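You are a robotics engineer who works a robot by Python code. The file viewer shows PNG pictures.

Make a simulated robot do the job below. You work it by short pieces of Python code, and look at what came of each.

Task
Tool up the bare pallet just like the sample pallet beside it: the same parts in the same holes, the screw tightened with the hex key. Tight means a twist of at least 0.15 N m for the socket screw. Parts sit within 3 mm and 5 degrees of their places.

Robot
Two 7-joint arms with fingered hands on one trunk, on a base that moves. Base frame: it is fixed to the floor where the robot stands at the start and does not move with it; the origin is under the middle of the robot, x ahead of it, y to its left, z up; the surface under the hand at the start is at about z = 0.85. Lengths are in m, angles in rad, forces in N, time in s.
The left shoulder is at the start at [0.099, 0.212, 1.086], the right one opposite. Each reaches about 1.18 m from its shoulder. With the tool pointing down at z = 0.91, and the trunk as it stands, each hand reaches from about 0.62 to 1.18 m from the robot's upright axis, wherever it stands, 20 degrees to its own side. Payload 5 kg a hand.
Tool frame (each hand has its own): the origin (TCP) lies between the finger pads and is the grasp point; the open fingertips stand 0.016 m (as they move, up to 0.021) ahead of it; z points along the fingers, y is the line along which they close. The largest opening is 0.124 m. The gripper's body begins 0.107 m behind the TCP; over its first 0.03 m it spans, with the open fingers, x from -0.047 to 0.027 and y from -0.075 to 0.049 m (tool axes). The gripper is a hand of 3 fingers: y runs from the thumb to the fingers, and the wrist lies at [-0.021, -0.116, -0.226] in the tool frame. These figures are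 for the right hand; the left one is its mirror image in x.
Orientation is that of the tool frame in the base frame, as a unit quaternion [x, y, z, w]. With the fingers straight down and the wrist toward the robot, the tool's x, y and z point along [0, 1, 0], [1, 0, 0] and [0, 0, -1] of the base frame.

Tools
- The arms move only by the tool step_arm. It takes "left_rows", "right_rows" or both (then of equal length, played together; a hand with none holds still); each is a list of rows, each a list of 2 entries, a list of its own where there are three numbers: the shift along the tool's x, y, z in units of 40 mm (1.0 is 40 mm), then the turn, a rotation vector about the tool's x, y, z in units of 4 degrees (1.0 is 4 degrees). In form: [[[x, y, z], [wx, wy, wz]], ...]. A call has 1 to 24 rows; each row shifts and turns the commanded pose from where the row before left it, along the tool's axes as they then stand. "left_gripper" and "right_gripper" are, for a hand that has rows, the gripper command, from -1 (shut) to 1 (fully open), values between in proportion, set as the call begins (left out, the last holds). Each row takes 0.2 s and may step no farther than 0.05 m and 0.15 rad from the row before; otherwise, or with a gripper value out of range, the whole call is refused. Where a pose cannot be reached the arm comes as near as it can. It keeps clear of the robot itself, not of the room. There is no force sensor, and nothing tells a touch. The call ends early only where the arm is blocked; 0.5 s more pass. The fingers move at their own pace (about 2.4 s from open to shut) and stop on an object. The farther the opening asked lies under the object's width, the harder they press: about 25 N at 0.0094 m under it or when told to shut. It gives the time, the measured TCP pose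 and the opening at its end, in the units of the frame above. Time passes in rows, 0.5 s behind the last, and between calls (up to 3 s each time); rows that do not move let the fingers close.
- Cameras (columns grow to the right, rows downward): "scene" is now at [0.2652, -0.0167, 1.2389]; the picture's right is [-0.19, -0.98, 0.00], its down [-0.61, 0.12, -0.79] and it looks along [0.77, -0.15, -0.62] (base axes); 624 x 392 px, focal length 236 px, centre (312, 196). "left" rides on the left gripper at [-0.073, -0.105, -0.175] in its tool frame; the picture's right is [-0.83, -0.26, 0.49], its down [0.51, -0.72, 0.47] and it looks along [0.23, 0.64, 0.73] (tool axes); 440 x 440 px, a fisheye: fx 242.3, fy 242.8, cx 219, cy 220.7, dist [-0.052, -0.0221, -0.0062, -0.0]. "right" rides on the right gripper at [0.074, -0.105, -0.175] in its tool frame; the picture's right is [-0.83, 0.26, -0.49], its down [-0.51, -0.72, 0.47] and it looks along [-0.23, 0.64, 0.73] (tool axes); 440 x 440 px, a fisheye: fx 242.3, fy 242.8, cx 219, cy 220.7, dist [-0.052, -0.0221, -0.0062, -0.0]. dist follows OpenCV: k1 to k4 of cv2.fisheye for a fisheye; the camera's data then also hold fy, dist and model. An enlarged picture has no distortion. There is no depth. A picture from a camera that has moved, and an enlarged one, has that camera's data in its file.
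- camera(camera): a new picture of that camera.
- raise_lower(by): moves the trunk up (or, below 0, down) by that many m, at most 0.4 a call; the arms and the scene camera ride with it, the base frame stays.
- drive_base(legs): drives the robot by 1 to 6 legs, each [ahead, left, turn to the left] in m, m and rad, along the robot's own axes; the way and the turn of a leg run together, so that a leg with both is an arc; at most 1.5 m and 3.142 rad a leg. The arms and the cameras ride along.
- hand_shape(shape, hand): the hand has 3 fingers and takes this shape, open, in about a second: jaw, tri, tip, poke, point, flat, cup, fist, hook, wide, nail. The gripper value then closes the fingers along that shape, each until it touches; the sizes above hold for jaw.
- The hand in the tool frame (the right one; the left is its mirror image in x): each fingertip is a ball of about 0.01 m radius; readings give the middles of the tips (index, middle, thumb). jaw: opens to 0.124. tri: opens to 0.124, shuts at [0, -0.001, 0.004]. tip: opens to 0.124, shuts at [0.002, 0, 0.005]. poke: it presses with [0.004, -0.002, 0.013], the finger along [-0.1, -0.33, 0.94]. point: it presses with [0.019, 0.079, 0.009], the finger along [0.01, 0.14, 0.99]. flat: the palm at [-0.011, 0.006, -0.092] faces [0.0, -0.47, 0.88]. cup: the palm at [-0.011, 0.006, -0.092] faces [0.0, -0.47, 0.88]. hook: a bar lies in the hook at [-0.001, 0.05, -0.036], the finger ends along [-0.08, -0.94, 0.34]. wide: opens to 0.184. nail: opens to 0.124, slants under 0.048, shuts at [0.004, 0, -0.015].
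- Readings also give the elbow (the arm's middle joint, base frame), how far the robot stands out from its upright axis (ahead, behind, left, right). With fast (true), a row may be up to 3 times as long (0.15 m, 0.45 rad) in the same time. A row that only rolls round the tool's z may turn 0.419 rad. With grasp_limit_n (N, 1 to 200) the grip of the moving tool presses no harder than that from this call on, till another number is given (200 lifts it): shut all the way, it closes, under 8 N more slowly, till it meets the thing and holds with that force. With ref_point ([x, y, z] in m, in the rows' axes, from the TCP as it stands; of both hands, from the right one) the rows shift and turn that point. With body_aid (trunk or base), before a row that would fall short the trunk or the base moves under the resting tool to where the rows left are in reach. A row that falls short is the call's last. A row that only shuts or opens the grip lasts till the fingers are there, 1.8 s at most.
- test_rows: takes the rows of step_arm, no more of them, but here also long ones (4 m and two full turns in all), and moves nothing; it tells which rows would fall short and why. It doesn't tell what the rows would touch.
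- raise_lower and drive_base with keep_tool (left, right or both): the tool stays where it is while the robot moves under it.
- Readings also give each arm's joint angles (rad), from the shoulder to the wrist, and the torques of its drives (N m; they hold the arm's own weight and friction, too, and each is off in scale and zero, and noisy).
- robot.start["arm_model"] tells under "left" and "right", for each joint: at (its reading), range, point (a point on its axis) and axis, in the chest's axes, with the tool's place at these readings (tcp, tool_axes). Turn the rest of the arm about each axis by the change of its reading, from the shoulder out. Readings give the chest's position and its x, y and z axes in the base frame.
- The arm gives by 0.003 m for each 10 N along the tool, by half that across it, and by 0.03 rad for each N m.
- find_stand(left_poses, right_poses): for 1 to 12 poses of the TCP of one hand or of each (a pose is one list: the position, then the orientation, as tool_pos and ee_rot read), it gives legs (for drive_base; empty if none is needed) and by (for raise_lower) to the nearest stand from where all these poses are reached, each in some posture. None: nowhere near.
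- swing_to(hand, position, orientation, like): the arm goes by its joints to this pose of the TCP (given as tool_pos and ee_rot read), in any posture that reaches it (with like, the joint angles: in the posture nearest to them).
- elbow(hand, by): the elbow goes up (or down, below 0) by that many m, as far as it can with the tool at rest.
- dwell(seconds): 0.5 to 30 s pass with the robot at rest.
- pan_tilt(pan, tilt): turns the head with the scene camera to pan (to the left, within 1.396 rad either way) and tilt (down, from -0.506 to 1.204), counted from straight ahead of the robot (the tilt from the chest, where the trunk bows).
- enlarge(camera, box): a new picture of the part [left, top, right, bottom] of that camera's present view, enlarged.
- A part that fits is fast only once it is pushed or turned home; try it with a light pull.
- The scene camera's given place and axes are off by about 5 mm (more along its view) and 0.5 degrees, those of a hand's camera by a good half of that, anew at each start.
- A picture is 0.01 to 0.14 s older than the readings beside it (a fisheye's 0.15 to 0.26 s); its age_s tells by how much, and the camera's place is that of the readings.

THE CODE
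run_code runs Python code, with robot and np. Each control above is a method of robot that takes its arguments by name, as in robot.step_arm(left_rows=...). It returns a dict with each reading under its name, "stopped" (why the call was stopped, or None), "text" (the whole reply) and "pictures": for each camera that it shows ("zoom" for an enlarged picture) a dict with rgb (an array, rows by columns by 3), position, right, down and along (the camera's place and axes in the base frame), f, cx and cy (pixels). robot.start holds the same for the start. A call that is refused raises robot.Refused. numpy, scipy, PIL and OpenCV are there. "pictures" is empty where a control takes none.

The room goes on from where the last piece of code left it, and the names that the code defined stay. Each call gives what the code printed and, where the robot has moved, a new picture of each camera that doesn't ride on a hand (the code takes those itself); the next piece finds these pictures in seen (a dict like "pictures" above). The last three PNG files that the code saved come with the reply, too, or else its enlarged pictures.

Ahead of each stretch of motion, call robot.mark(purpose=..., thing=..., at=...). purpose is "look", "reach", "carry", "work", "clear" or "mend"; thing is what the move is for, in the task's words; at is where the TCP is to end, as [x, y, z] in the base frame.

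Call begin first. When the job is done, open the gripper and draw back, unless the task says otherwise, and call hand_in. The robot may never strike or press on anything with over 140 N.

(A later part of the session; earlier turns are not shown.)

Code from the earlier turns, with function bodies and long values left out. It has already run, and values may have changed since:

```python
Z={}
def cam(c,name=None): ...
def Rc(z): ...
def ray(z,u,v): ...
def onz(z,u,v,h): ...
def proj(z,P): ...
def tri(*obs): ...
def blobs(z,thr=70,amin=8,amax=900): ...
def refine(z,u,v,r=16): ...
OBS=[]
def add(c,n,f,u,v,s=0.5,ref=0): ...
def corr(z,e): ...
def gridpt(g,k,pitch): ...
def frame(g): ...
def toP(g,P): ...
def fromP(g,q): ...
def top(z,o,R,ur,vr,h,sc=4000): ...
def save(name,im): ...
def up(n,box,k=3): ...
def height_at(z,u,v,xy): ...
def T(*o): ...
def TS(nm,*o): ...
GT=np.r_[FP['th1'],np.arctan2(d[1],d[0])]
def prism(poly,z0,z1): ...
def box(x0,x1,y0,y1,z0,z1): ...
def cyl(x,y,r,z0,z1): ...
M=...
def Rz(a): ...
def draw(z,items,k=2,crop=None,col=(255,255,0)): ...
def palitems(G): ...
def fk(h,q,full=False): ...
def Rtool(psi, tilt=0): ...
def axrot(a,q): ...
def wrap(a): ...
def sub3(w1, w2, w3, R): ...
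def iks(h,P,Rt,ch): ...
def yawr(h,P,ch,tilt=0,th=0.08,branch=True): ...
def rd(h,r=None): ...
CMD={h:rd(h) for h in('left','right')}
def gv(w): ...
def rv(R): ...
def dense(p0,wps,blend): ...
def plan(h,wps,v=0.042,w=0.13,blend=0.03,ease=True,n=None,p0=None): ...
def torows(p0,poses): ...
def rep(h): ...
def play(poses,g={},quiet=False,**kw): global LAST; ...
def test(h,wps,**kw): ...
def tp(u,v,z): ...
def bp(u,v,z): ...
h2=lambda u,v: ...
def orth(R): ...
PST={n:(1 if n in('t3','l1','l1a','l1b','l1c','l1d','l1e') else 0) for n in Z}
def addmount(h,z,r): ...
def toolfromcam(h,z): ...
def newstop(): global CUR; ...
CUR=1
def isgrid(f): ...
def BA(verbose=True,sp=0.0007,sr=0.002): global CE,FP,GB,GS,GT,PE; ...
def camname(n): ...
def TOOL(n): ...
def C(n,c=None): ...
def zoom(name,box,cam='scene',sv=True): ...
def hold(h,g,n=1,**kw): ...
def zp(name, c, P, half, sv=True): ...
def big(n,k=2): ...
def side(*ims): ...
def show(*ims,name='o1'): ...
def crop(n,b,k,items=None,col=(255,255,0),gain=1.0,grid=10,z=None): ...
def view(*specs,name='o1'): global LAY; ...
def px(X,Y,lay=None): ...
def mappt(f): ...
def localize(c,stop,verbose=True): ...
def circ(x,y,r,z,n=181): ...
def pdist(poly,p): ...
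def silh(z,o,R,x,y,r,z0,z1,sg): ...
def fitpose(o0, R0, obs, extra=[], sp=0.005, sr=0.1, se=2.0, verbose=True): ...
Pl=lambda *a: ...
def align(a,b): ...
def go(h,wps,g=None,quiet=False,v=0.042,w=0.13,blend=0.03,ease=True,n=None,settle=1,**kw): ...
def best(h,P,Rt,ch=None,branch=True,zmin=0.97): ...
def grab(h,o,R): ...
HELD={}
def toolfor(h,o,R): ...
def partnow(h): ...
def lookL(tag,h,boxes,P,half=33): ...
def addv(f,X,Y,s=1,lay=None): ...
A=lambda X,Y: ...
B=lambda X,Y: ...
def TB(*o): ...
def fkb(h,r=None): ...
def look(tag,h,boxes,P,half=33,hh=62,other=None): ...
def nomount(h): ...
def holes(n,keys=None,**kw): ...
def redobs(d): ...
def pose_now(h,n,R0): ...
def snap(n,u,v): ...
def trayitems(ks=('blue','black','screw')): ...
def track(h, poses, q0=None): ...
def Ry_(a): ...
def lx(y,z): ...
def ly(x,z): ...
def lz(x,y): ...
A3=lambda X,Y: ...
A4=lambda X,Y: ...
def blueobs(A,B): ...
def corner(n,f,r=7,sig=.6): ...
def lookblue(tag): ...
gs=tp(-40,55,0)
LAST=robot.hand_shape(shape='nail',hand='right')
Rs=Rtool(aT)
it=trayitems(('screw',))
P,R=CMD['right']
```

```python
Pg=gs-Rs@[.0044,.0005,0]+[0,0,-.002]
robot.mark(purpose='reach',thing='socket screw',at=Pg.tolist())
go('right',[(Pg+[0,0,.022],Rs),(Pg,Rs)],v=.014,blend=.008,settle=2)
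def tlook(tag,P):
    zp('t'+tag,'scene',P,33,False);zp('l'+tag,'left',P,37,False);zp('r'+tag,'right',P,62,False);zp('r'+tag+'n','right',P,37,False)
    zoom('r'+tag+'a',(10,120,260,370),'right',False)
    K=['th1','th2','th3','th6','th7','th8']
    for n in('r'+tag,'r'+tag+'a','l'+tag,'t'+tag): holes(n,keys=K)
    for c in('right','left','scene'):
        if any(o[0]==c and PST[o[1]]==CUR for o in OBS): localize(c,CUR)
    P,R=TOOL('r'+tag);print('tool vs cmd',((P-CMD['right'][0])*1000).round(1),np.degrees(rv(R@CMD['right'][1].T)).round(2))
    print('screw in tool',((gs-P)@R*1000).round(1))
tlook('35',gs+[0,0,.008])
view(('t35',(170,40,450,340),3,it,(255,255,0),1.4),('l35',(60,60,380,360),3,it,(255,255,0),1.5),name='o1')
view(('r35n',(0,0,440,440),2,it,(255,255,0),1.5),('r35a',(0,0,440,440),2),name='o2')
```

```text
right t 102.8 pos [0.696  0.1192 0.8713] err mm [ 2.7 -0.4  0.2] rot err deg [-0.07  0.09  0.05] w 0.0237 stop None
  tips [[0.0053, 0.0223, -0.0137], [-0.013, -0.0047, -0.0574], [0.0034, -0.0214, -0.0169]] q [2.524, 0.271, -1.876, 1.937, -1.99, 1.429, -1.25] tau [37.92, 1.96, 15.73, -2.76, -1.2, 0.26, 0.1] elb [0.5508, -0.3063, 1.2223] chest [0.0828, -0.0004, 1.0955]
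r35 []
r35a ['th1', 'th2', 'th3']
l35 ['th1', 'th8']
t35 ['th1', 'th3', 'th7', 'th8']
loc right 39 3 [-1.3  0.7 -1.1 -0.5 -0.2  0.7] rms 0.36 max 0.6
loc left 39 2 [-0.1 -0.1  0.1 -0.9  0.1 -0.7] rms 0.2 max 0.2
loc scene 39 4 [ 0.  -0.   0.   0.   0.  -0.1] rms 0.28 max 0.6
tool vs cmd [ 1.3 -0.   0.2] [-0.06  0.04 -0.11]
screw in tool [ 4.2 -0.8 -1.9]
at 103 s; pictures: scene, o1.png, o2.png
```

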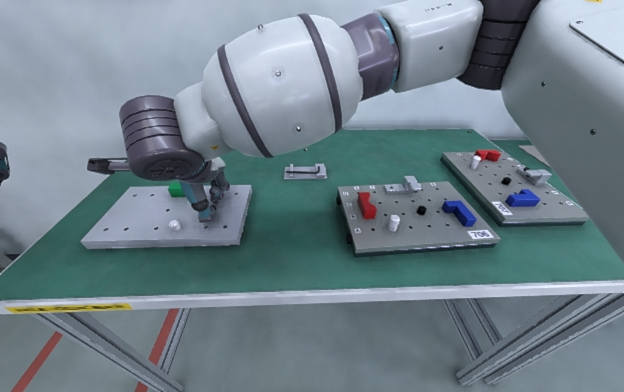

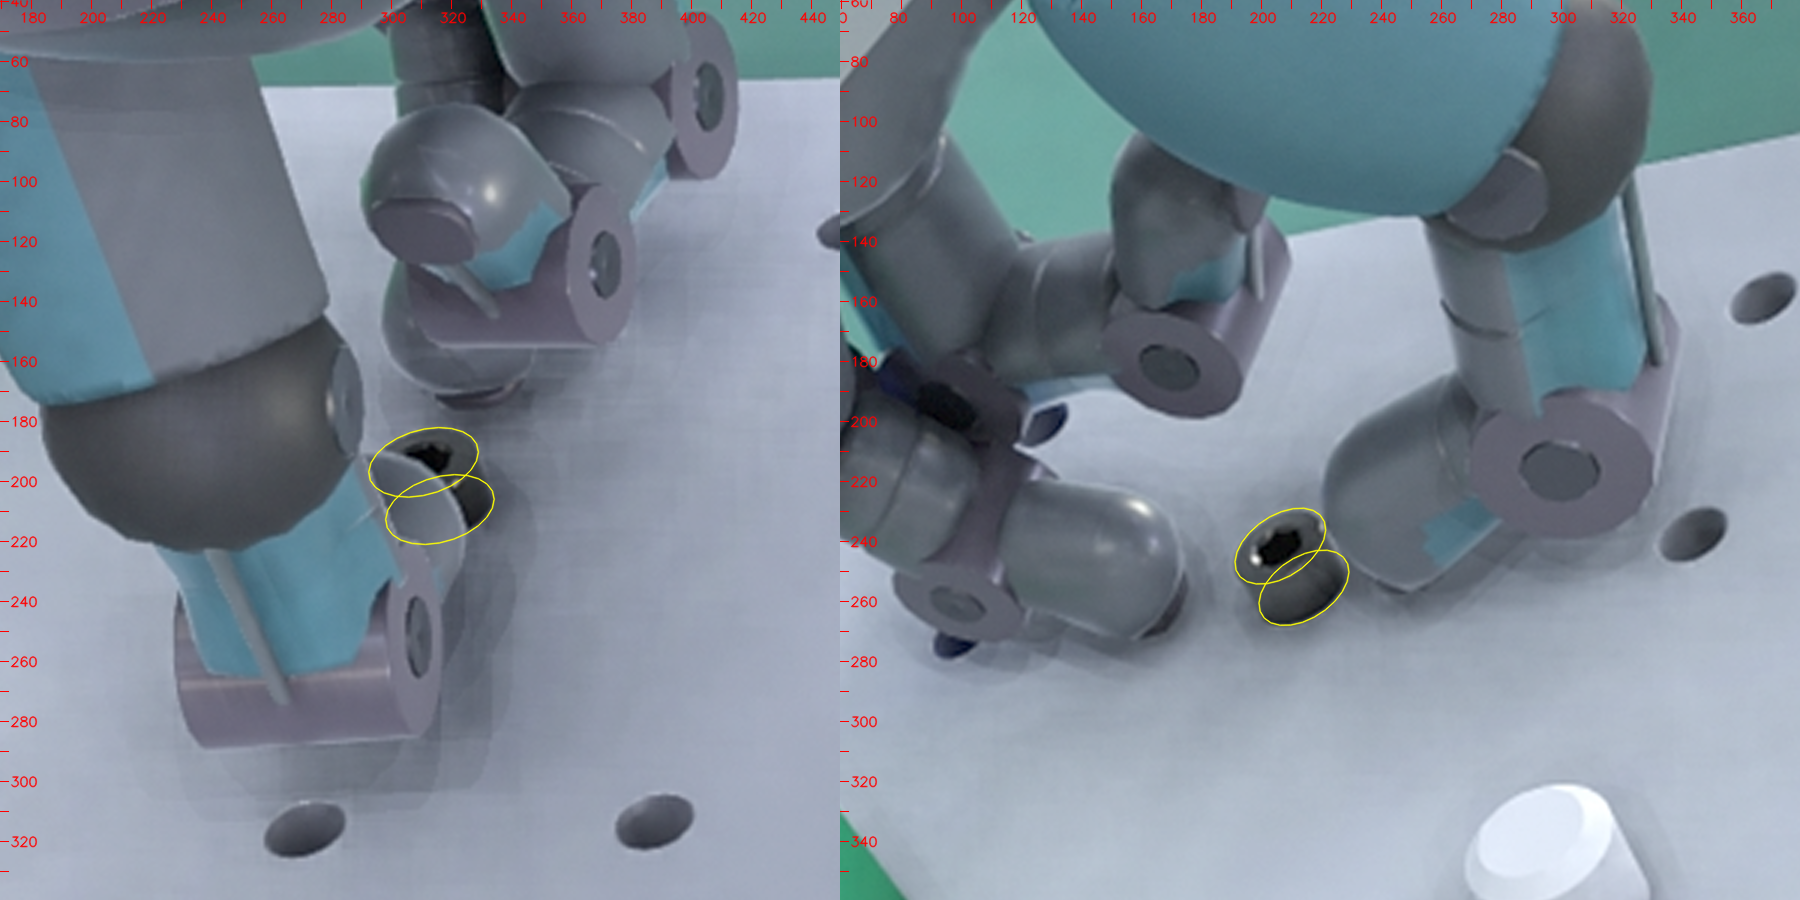

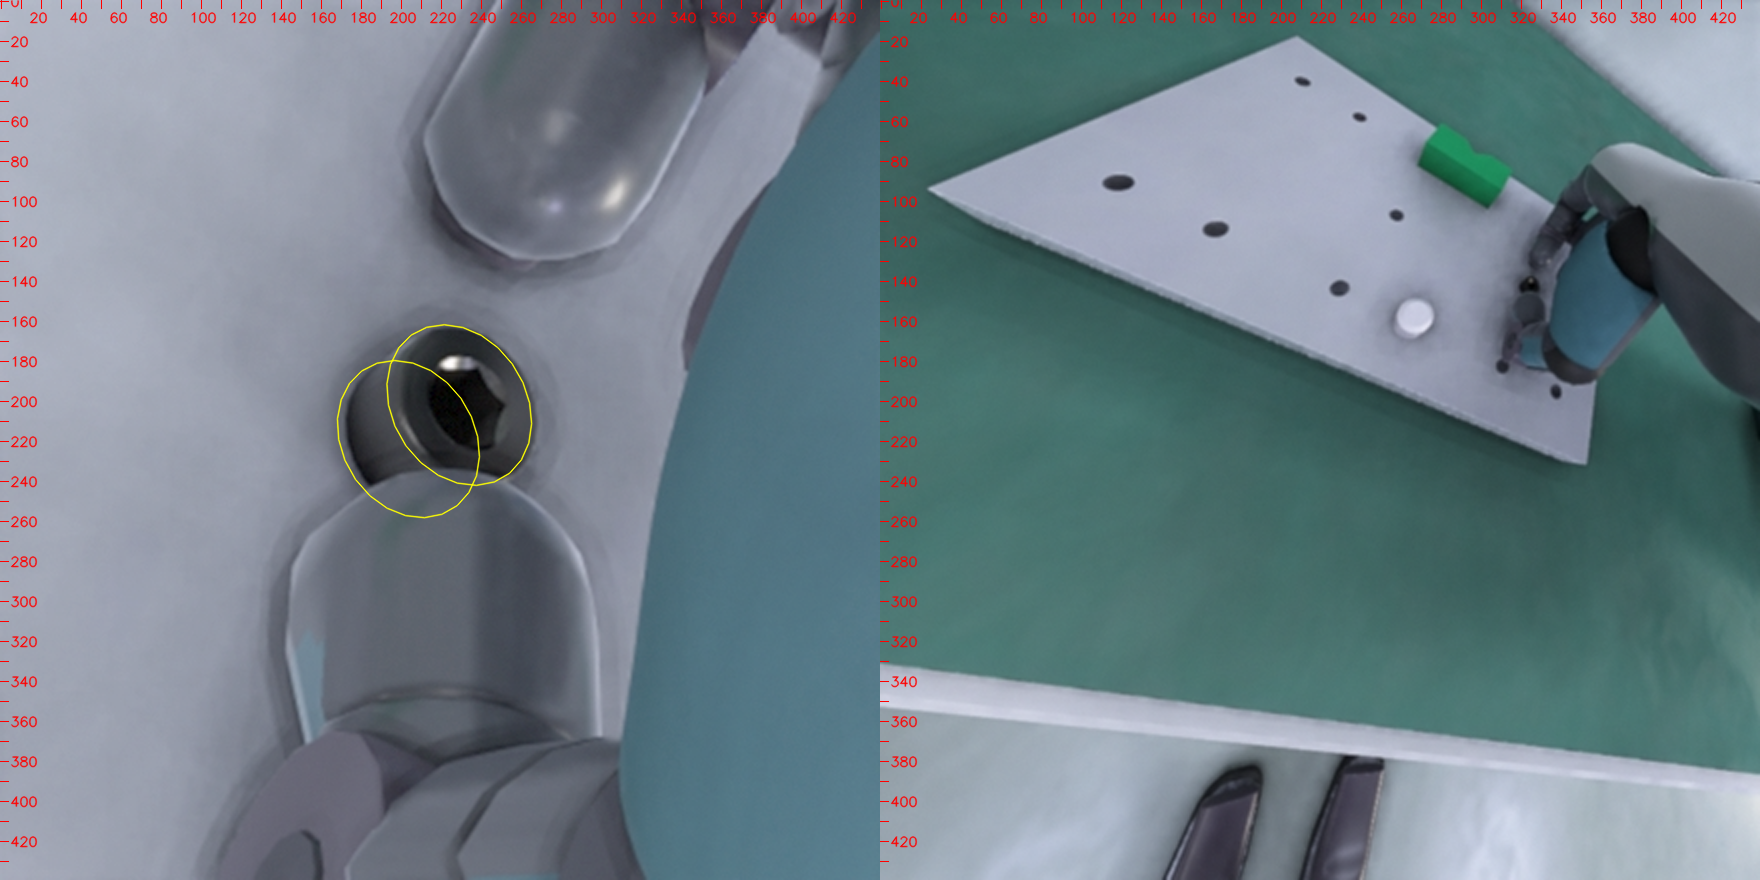

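```python
CMD['right']=TOOL('r35')
Pg=gs-Rs@[.0044,.0003,0]+[0,0,-.0038]
robot.mark(purpose='reach',thing='socket screw',at=Pg.tolist())
go('right',[(Pg,Rs)],settle=0,n=1)
hold('right',-1,grasp_limit_n=5);newstop()
tlook('36',gs+[0,0,.008])
view(('t36',(170,40,450,340),3,it,(255,255,0),1.4),('l36',(60,60,380,360),3,it,(255,255,0),1.5),name='o1')
view(('r36n',(0,0,440,440),2,it,(255,255,0),1.5),name='o2')
```

```text
right t 103.6 pos [0.6944 0.1188 0.8703] err mm [ 0.9 -0.8  1. ] rot err deg [-0.07  0.09  0.46] w 0.0237 stop None
  tips [[0.0053, 0.0223, -0.0137], [-0.013, -0.0047, -0.0574], [0.0034, -0.0214, -0.0169]] q [2.522, 0.274, -1.878, 1.943, -1.995, 1.426, -1.253] tau [37.57, 2.09, 15.54, -2.97, -0.97, -0.01, 0.15] elb [0.5483, -0.3072, 1.2194] chest [0.0828, -0.0004, 1.0955]
right t 105.1 pos [0.6943 0.1191 0.87  ] err mm [ 0.8 -0.5  0.7] rot err deg [-0.15  0.17  0.46] w 0.007 stop None
  tips [[0.0063, 0.0123, -0.0139], [-0.012, -0.0048, -0.0624], [0.0031, -0.0172, -0.017]] q [2.522, 0.272, -1.878, 1.943, -1.995, 1.426, -1.253] tau [38.28, 1.82, 15.32, -2.92, -0.96, 0.37, 0.03] elb [0.5483, -0.3072, 1.2194] chest [0.0828, -0.0003, 1.0955]
r36 ['th8']
r36a ['th1', 'th2', 'th3', 'th8']
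l36 ['th1', 'th6', 'th8']
t36 ['th1', 'th3', 'th7', 'th8']
loc right 41 5 [-1.5  0.3 -1.4 -0.6 -0.4 -0.3] rms 0.36 max 0.6
loc left 41 3 [ 0.1 -0.5 -0.  -0.9 -0.3 -1.6] rms 0.38 max 0.7
loc scene 41 4 [-0.  -0.1  0.1  0.  -0.  -0.1] rms 0.25 max 0.5
tool vs cmd [ 0.2  0.2 -0.8] [-0.13  0.11  0.42]
screw in tool [ 4.2  0.1 -4.6]
at 105 s; pictures: scene, o1.png, o2.png
```

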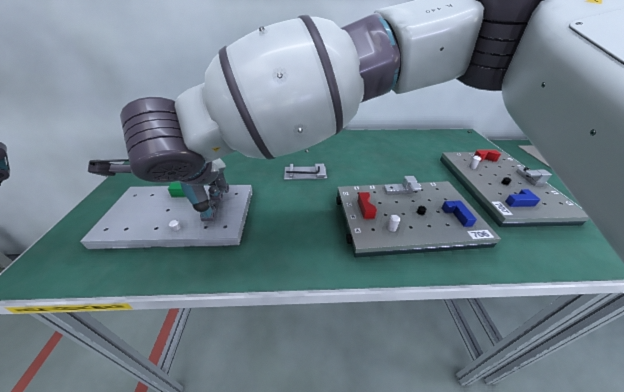

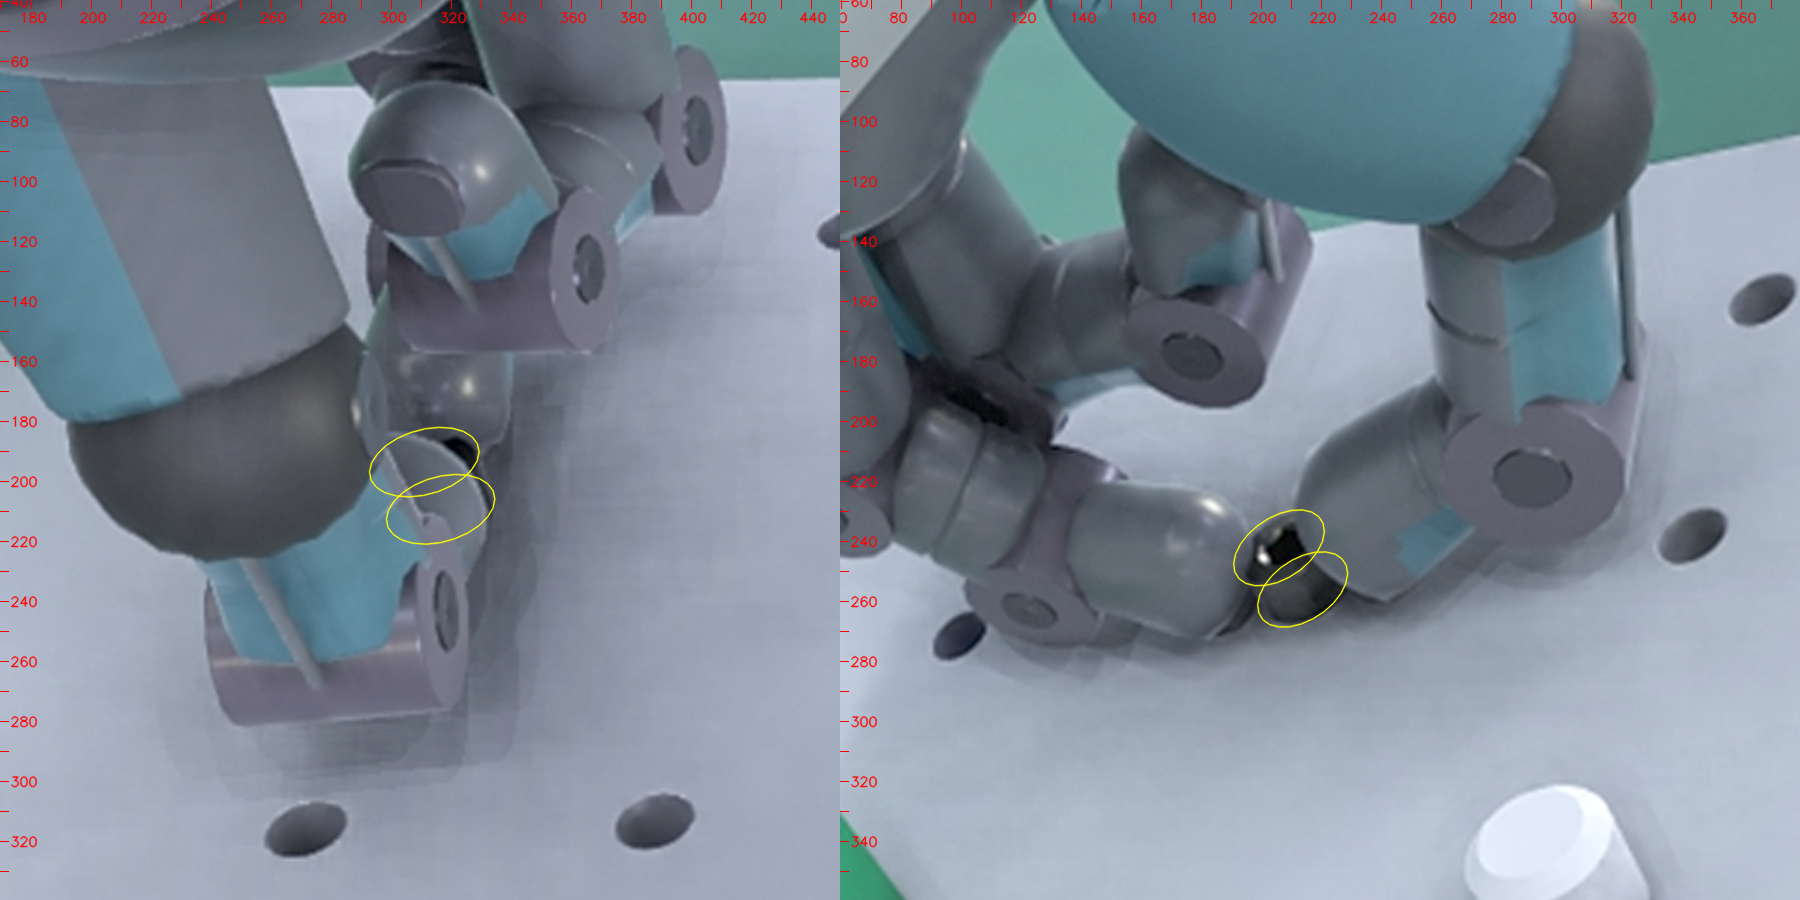

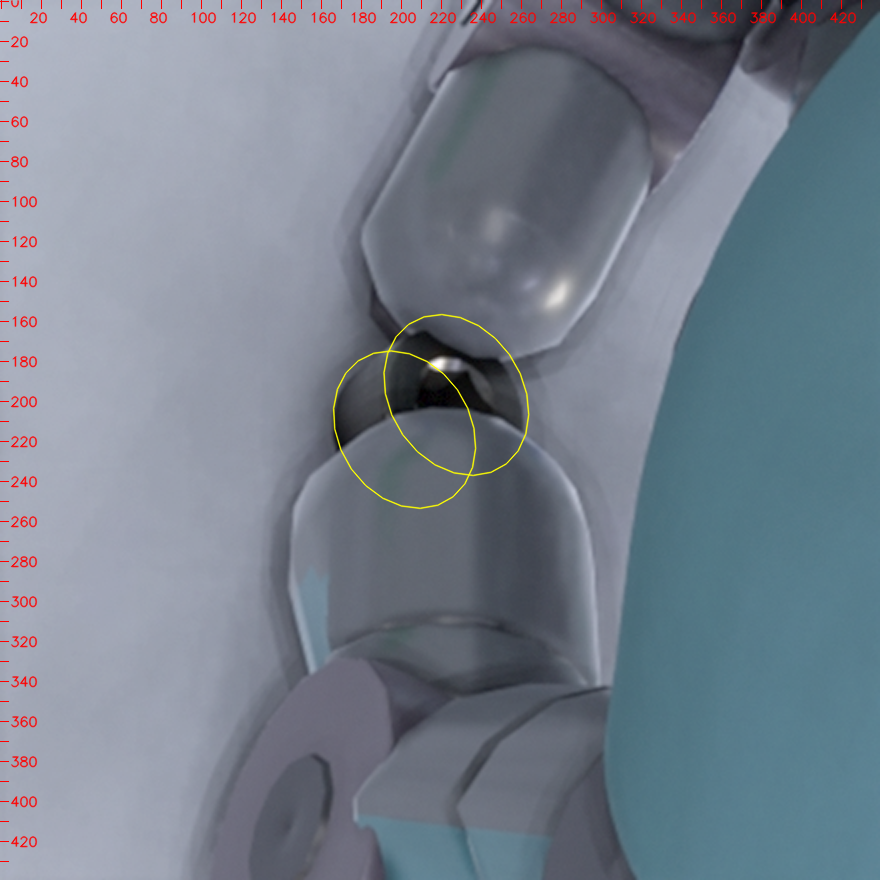

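```python
CMD['right']=TOOL('r36');P0,R0=CMD['right']
grab('right',gs,frame(GT)[1])
robot.mark(purpose='carry',thing='socket screw',at=(P0+[0,0,.016]).tolist())
play({'right':[(P0+[0,0,d],R0) for d in(.008,.016,.016,.016)]});newstop()
gs0=gs.copy()
tlook('37',gs+[0,0,.016])
P,R=TOOL('r37');it2=[(M['screw'],P+R@HELD['right'][0],R@HELD['right'][1])]
view(('t37',(170,40,450,340),3,it2,(255,255,0),1.4),('l37',(60,60,380,360),3,it2,(255,255,0),1.5),name='o1')
view(('r37n',(0,0,440,440),2,it2,(255,255,0),1.5),name='o2')
```

```text
right t 106.1 pos [0.6938 0.1202 0.8858] err mm [0.1 0.4 1.3] rot err deg [-0.02  0.07  0.04] w 0.0043 stop None
  tips [[0.006, 0.0116, -0.0142], [-0.0117, -0.0027, -0.0686], [0.0024, -0.0148, -0.016]] q [2.538, 0.278, -1.861, 1.941, -1.972, 1.435, -1.269] tau [39.1, 2.16, 16.42, -3.57, -1.08, 0.36, 0.1] elb [0.5452, -0.3094, 1.2304] chest [0.083, -0.0003, 1.0955]
r37 ['th8']
r37a ['th1', 'th2', 'th3', 'th8']
l37 ['th1', 'th6', 'th8']
t37 ['th1', 'th3', 'th7', 'th8']
loc right 42 5 [-1.9  0.1 -1.  -0.6 -0.2  0.1] rms 0.33 max 0.5
loc left 42 3 [-0.2 -0.3  0.2 -1.9 -0.  -1.8] rms 0.19 max 0.2
loc scene 42 4 [-0.   0.   0.1  0.1 -0.  -0.1] rms 0.25 max 0.6
tool vs cmd [-0.4 -0.1 -0.3] [ 0.14  0.05 -0.01]
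screw in tool [ 4.3  0.5 11.2]
at 106 s; pictures: scene, o1.png, o2.png
```

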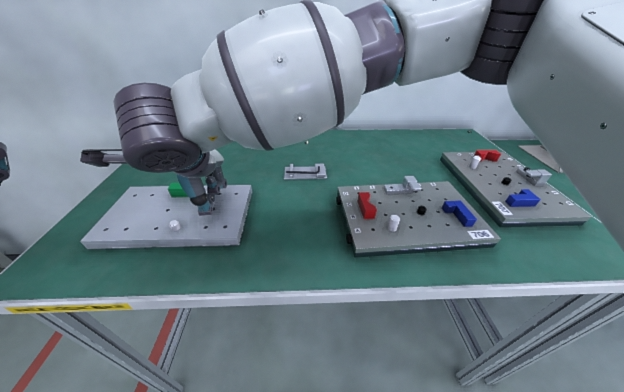

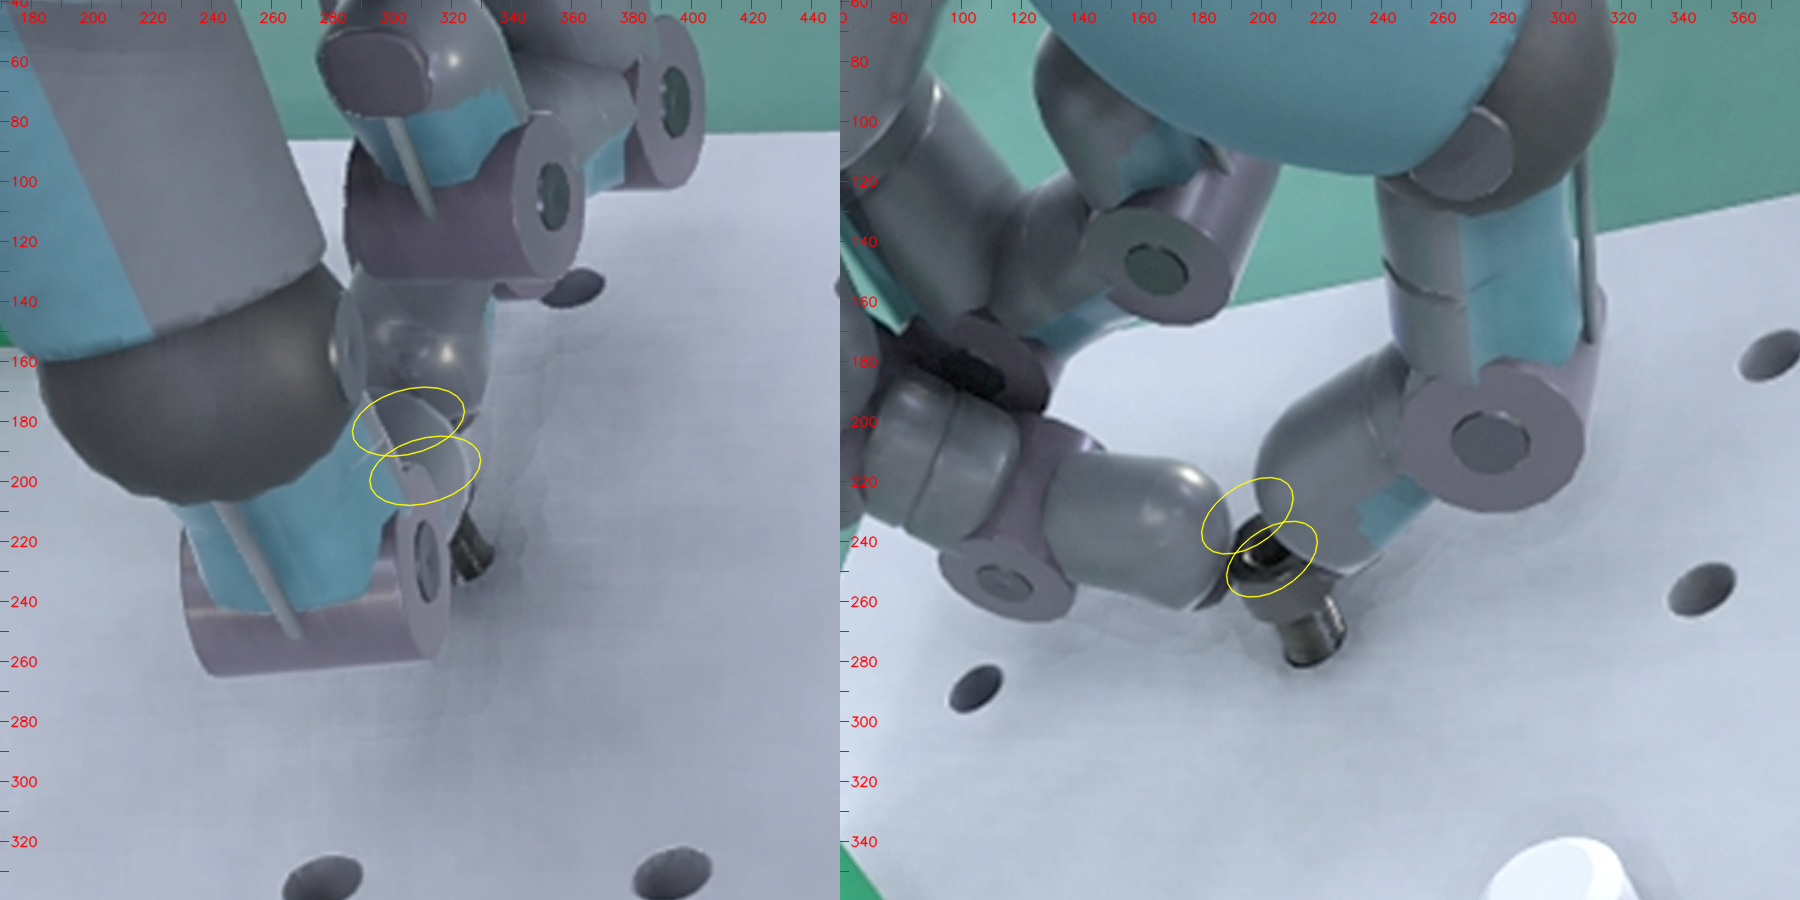

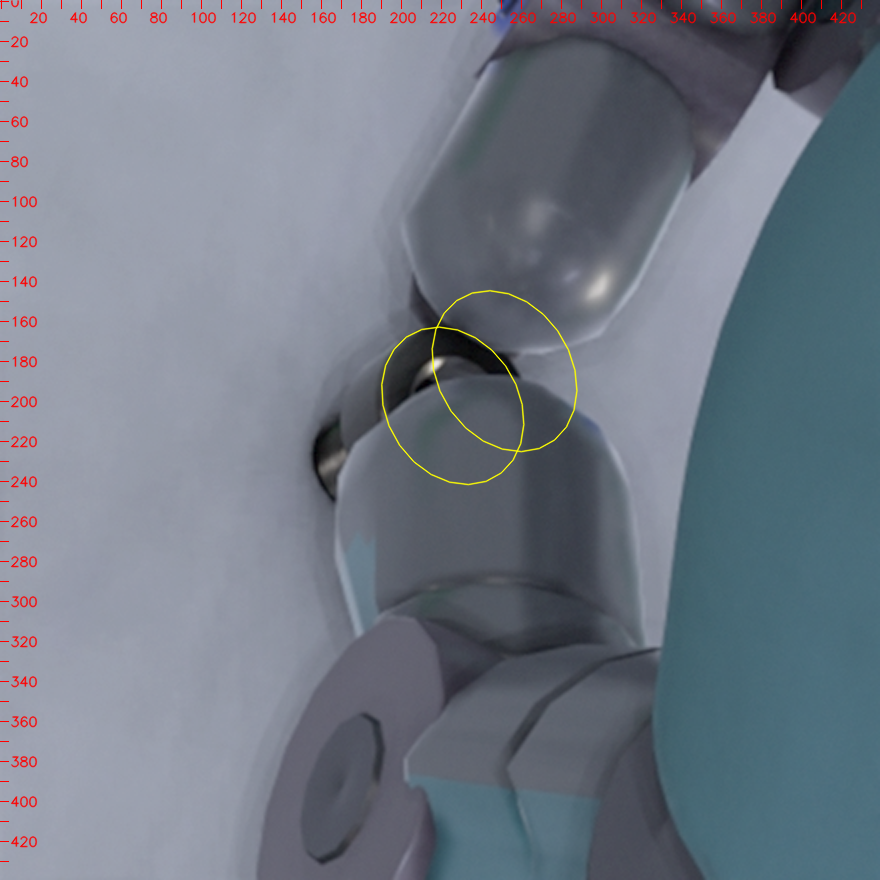

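```python
M['screw2']=M['screw']+cyl(0,0,4,-9,0)
P,R=TOOL('r37')
def ball(c,r):
    t=np.linspace(0,2*np.pi,33);E=[]
    for a,b in((1,2),):
        p=np.zeros((33,3));p[:,a]=r*np.cos(t);p[:,b]=r*np.sin(t);p+=c;E+=list(zip(p[:-1],p[1:]))
    return E
tips=np.array(LAST['right_fingertips'])*1000
it3=[(M['screw2'],tp(-40,55,9),frame(GT)[1]),(ball(tips[0],10)+ball(tips[2],11),P,R)]
view(('l37',(150,195,260,295),8,None,(255,255,0),1.8),('l37',(150,195,260,295),8,it3,(255,255,0),1.8),name='o1')
view(('l36',(160,205,270,305),8,None,(255,255,0),1.8),('r37n',(140,120,300,280),5,it3,(255,255,0),1.8),name='o2')
```

```text
at 106 s; pictures: o1.png, o2.png
```

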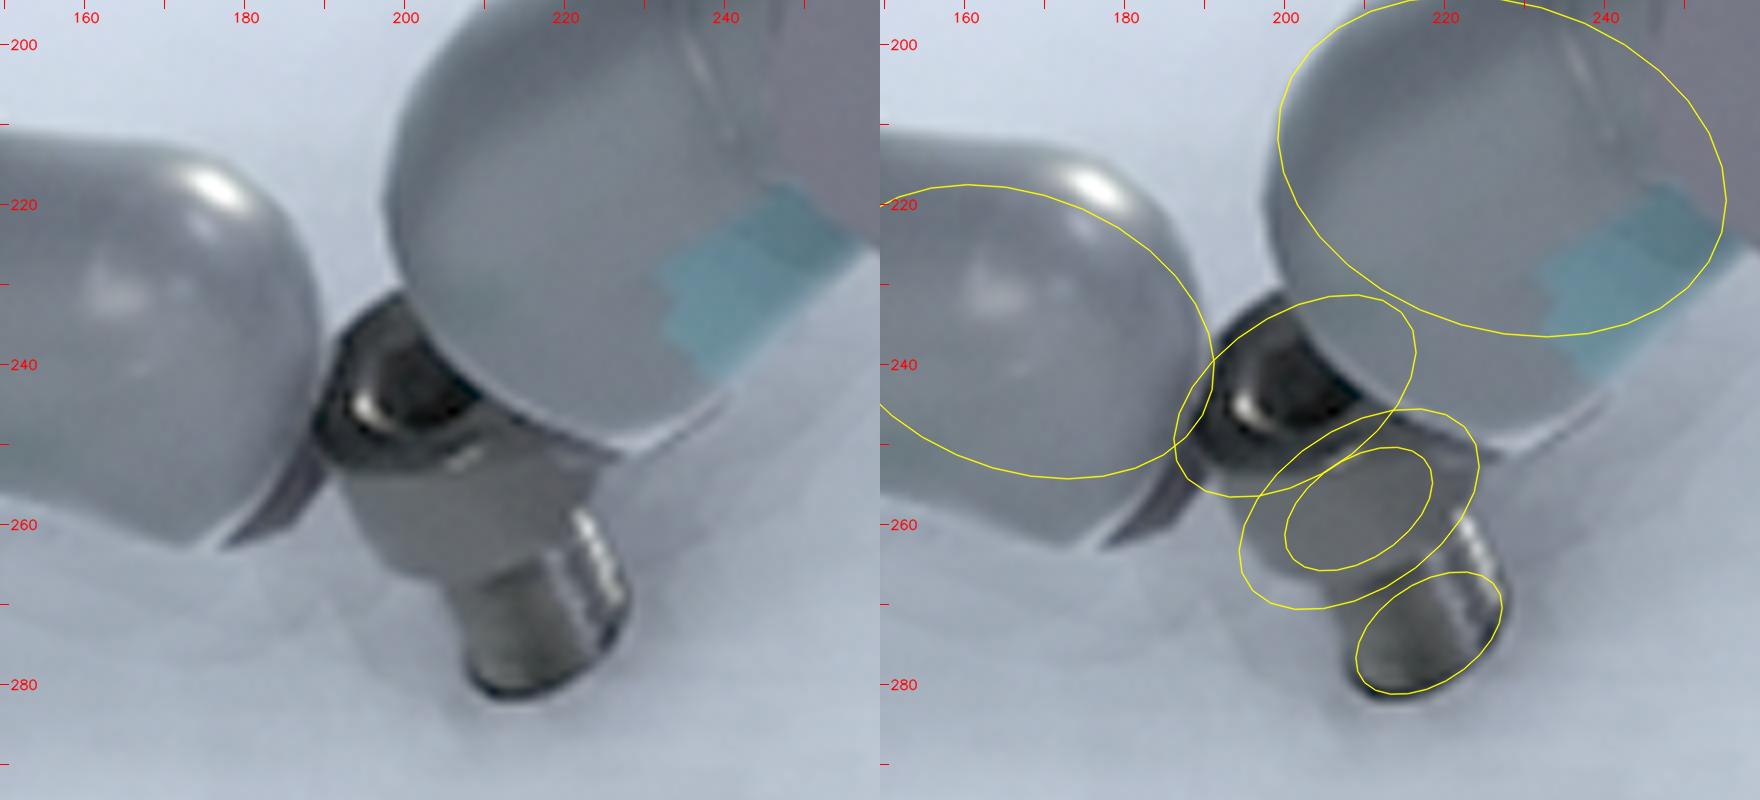

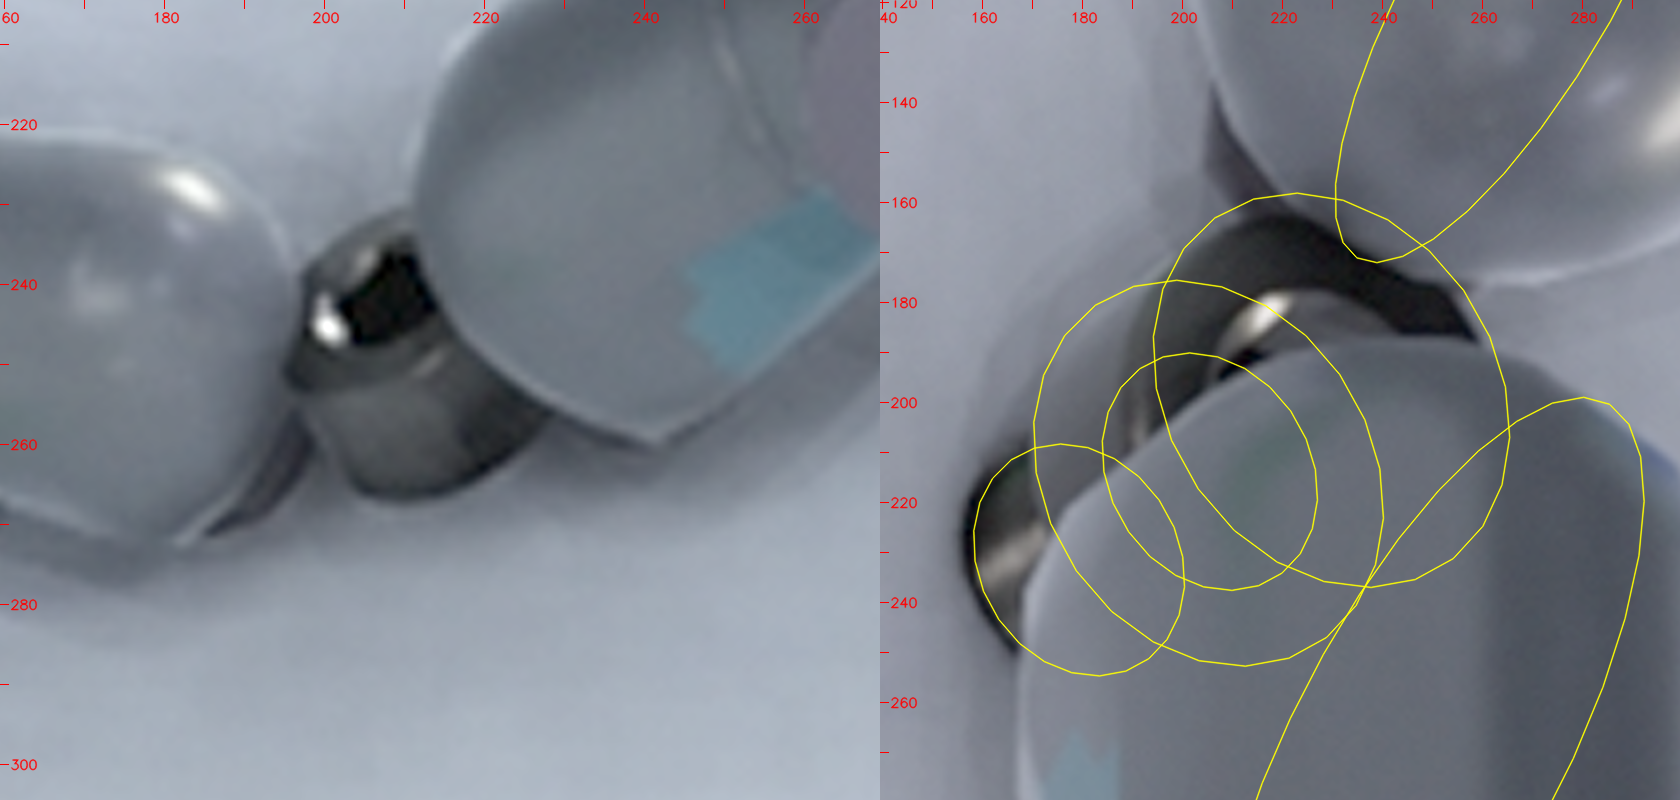

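```python
P0,R0=CMD['right']
grab('right',tp(-40,55,10),frame(GT)[1])
robot.mark(purpose='carry',thing='socket screw',at=(P0+[0,0,.022]).tolist())
play({'right':[(P0+[0,0,d],R0) for d in(.004,.010,.016,.022,.022,.022)]});newstop()
tlook('38',gs+[0,0,.025])
P,R=TOOL('r38');it2=[(M['screw']+cyl(0,0,4,-20,0),P+R@HELD['right'][0],R@HELD['right'][1])]
view(('t38',(220,100,400,300),4,it2,(255,255,0),1.4),('l38',(110,130,310,330),5,it2,(255,255,0),1.5),name='o1')
view(('r38n',(0,0,440,440),2,it2,(255,255,0),1.5),('l38',(110,130,310,330),5,None,(255,255,0),1.5),name='o2')
```

```text
right t 107.4 pos [0.6943 0.1199 0.9056] err mm [ 0.6  0.1 -0.9] rot err deg [-0.02  0.07  0.04] w 0.0043 stop None
  tips [[0.0054, 0.011, -0.0151], [-0.0117, -0.0027, -0.0686], [0.0024, -0.0148, -0.016]] q [2.564, 0.281, -1.847, 1.936, -1.939, 1.44, -1.288] tau [38.76, 2.6, 15.87, -4.63, -1.14, 0.19, 0.08] elb [0.5401, -0.3131, 1.2422] chest [0.0828, -0.0008, 1.0972]
r38 ['th6', 'th8']
r38a ['th1', 'th2', 'th3', 'th6', 'th8']
l38 ['th1', 'th6', 'th8']
t38 ['th1', 'th3', 'th6', 'th7', 'th8']
loc right 43 7 [-1.2  0.1 -0.9 -0.6  0.1 -0.2] rms 0.52 max 0.8
loc left 43 3 [-0.4 -0.2  0.2 -1.6  0.1 -1.8] rms 0.12 max 0.2
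loc scene 43 5 [-0.1  0.   0.1  0.1  0.  -0. ] rms 0.29 max 0.5
tool vs cmd [-0.2 -0.4 -0.5] [ 0.1  -0.01 -0.1 ]
screw in tool [ 4.6  0.3 33. ]
at 107 s; pictures: scene, o1.png, o2.png
```

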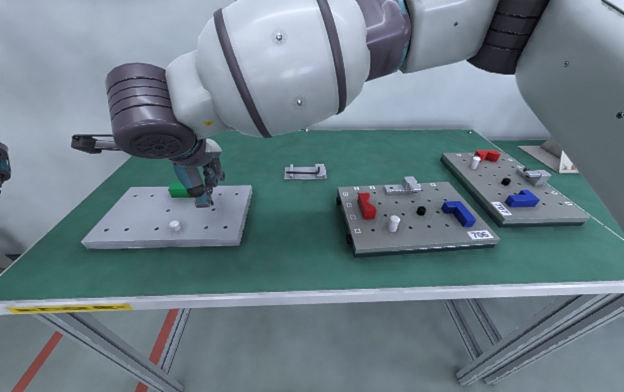

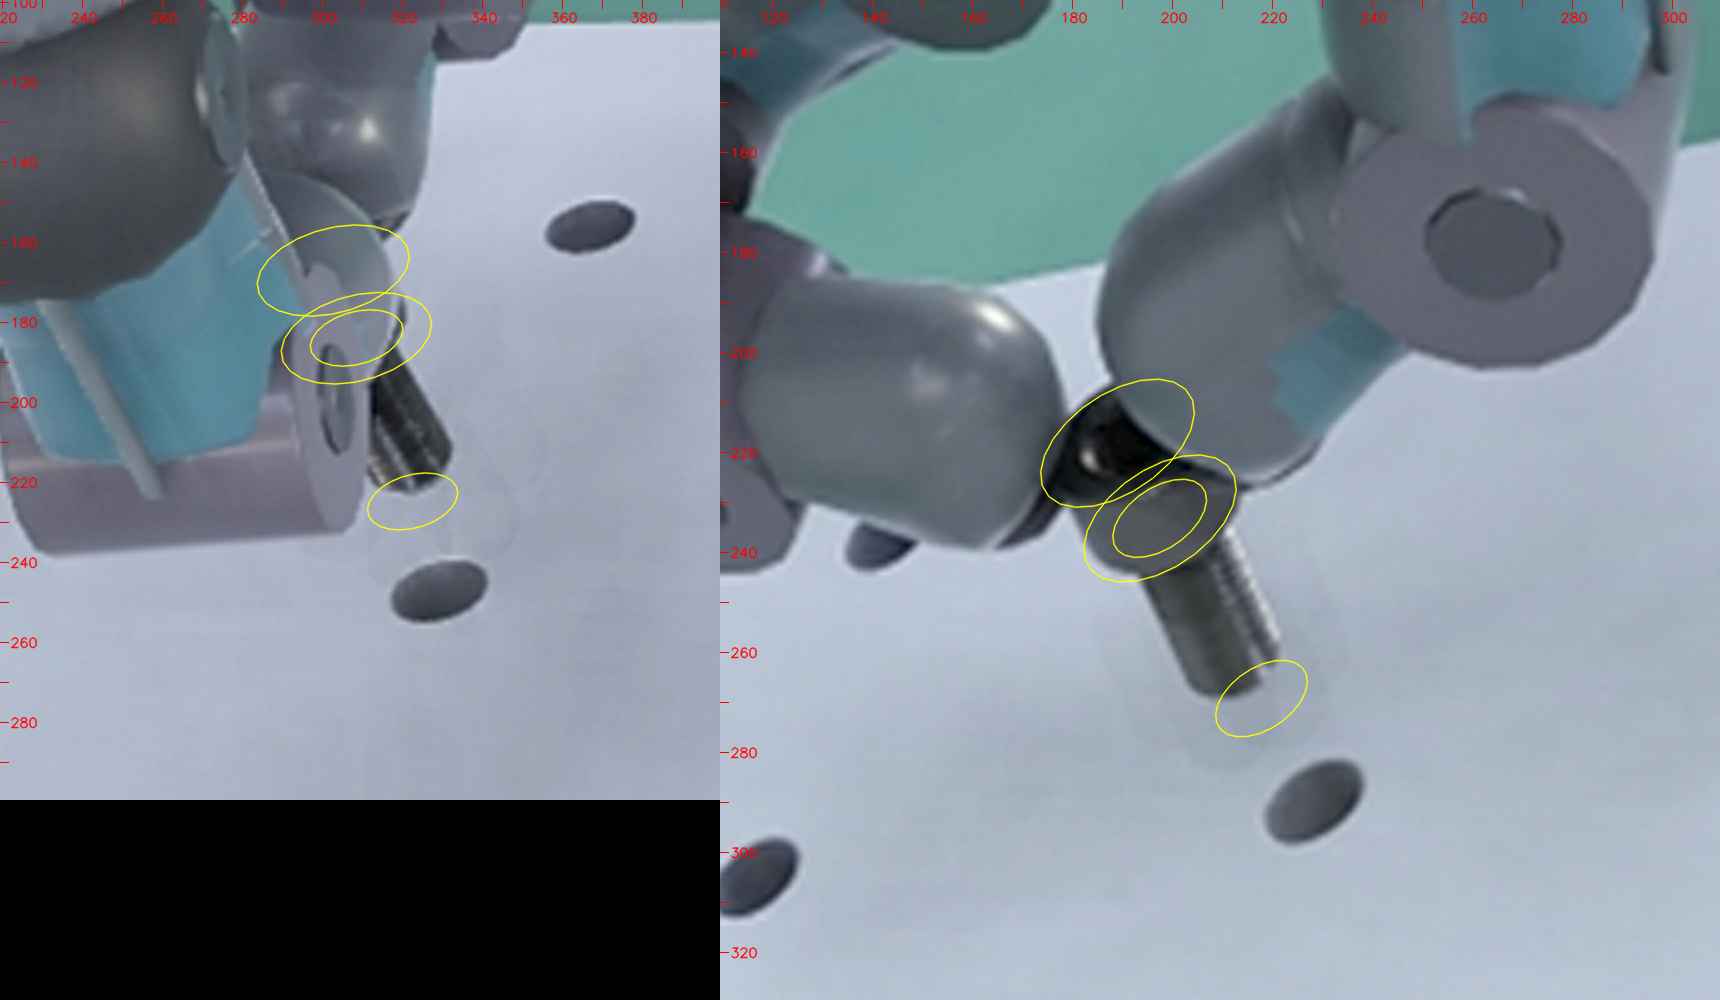

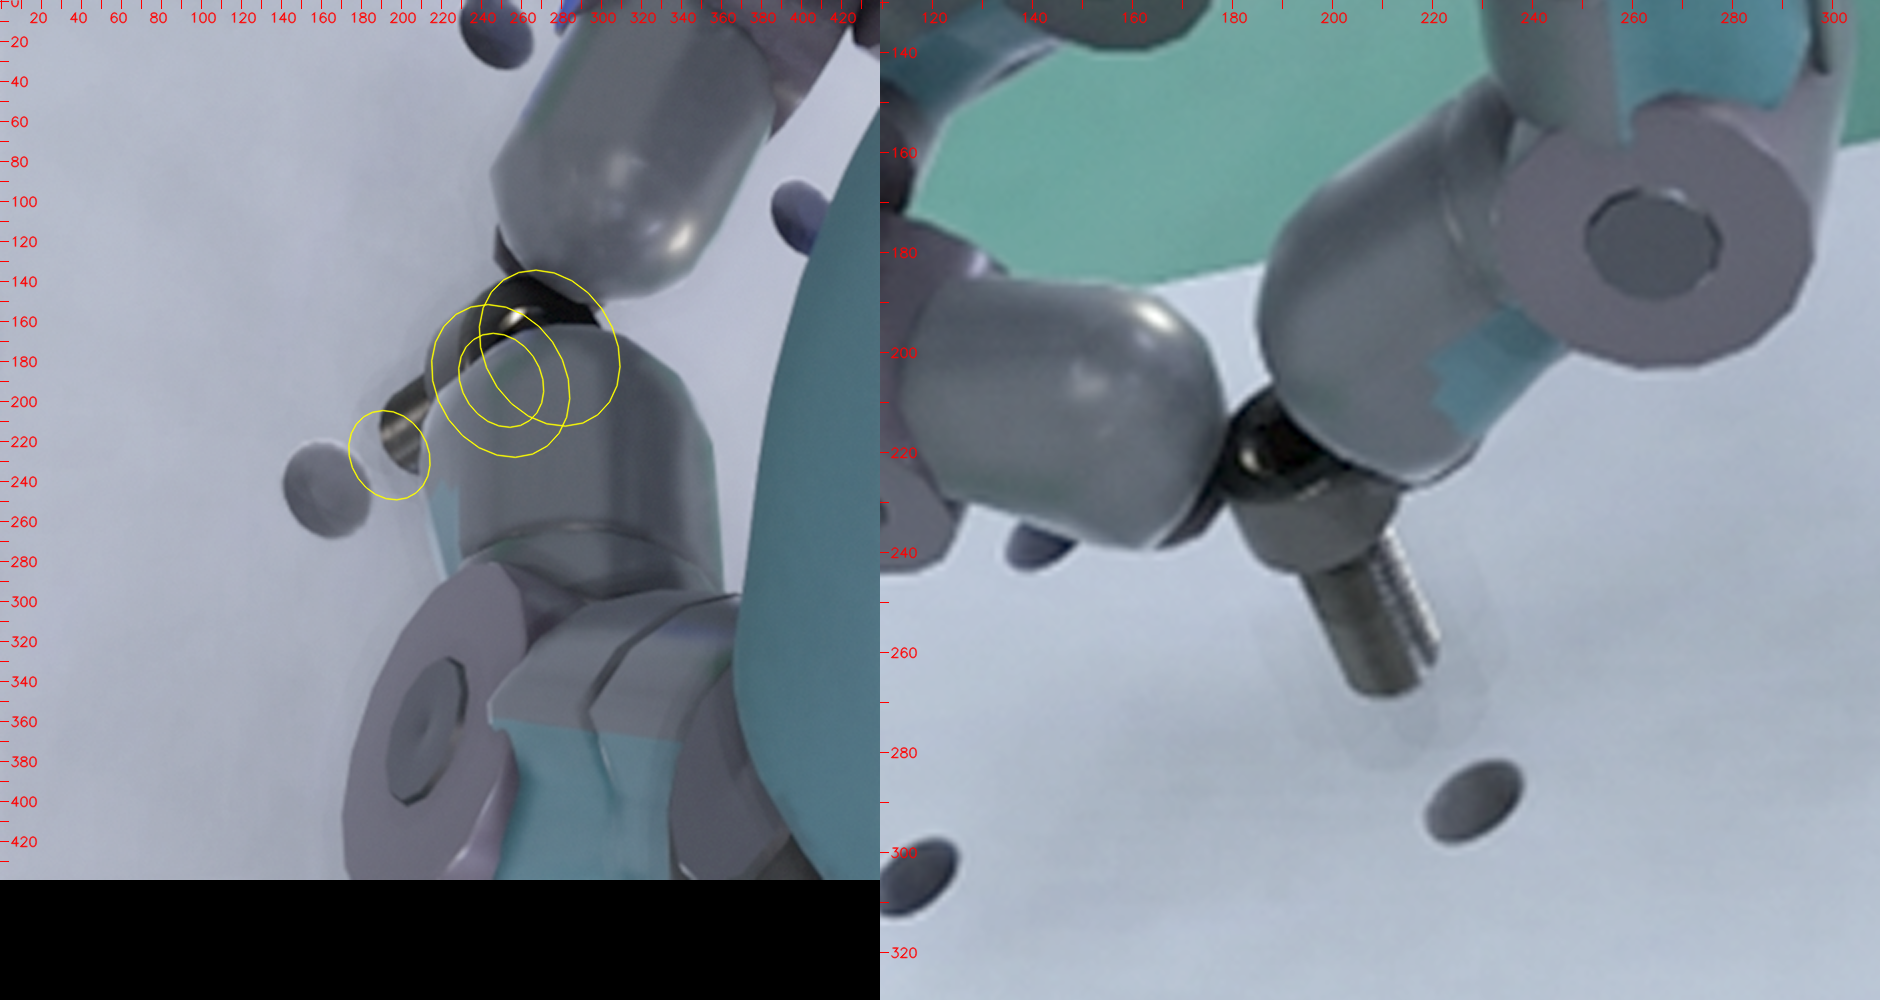

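```python
view(('l38',(165,195,235,280),9,None,(255,255,0),1.5),('t38',(295,165,345,235),10,None,(255,255,0),1.3),('r38n',(180,130,300,245),6,None,(255,255,0),1.5),name='o1')
```

```text
at 107 s; pictures: o1.png
```

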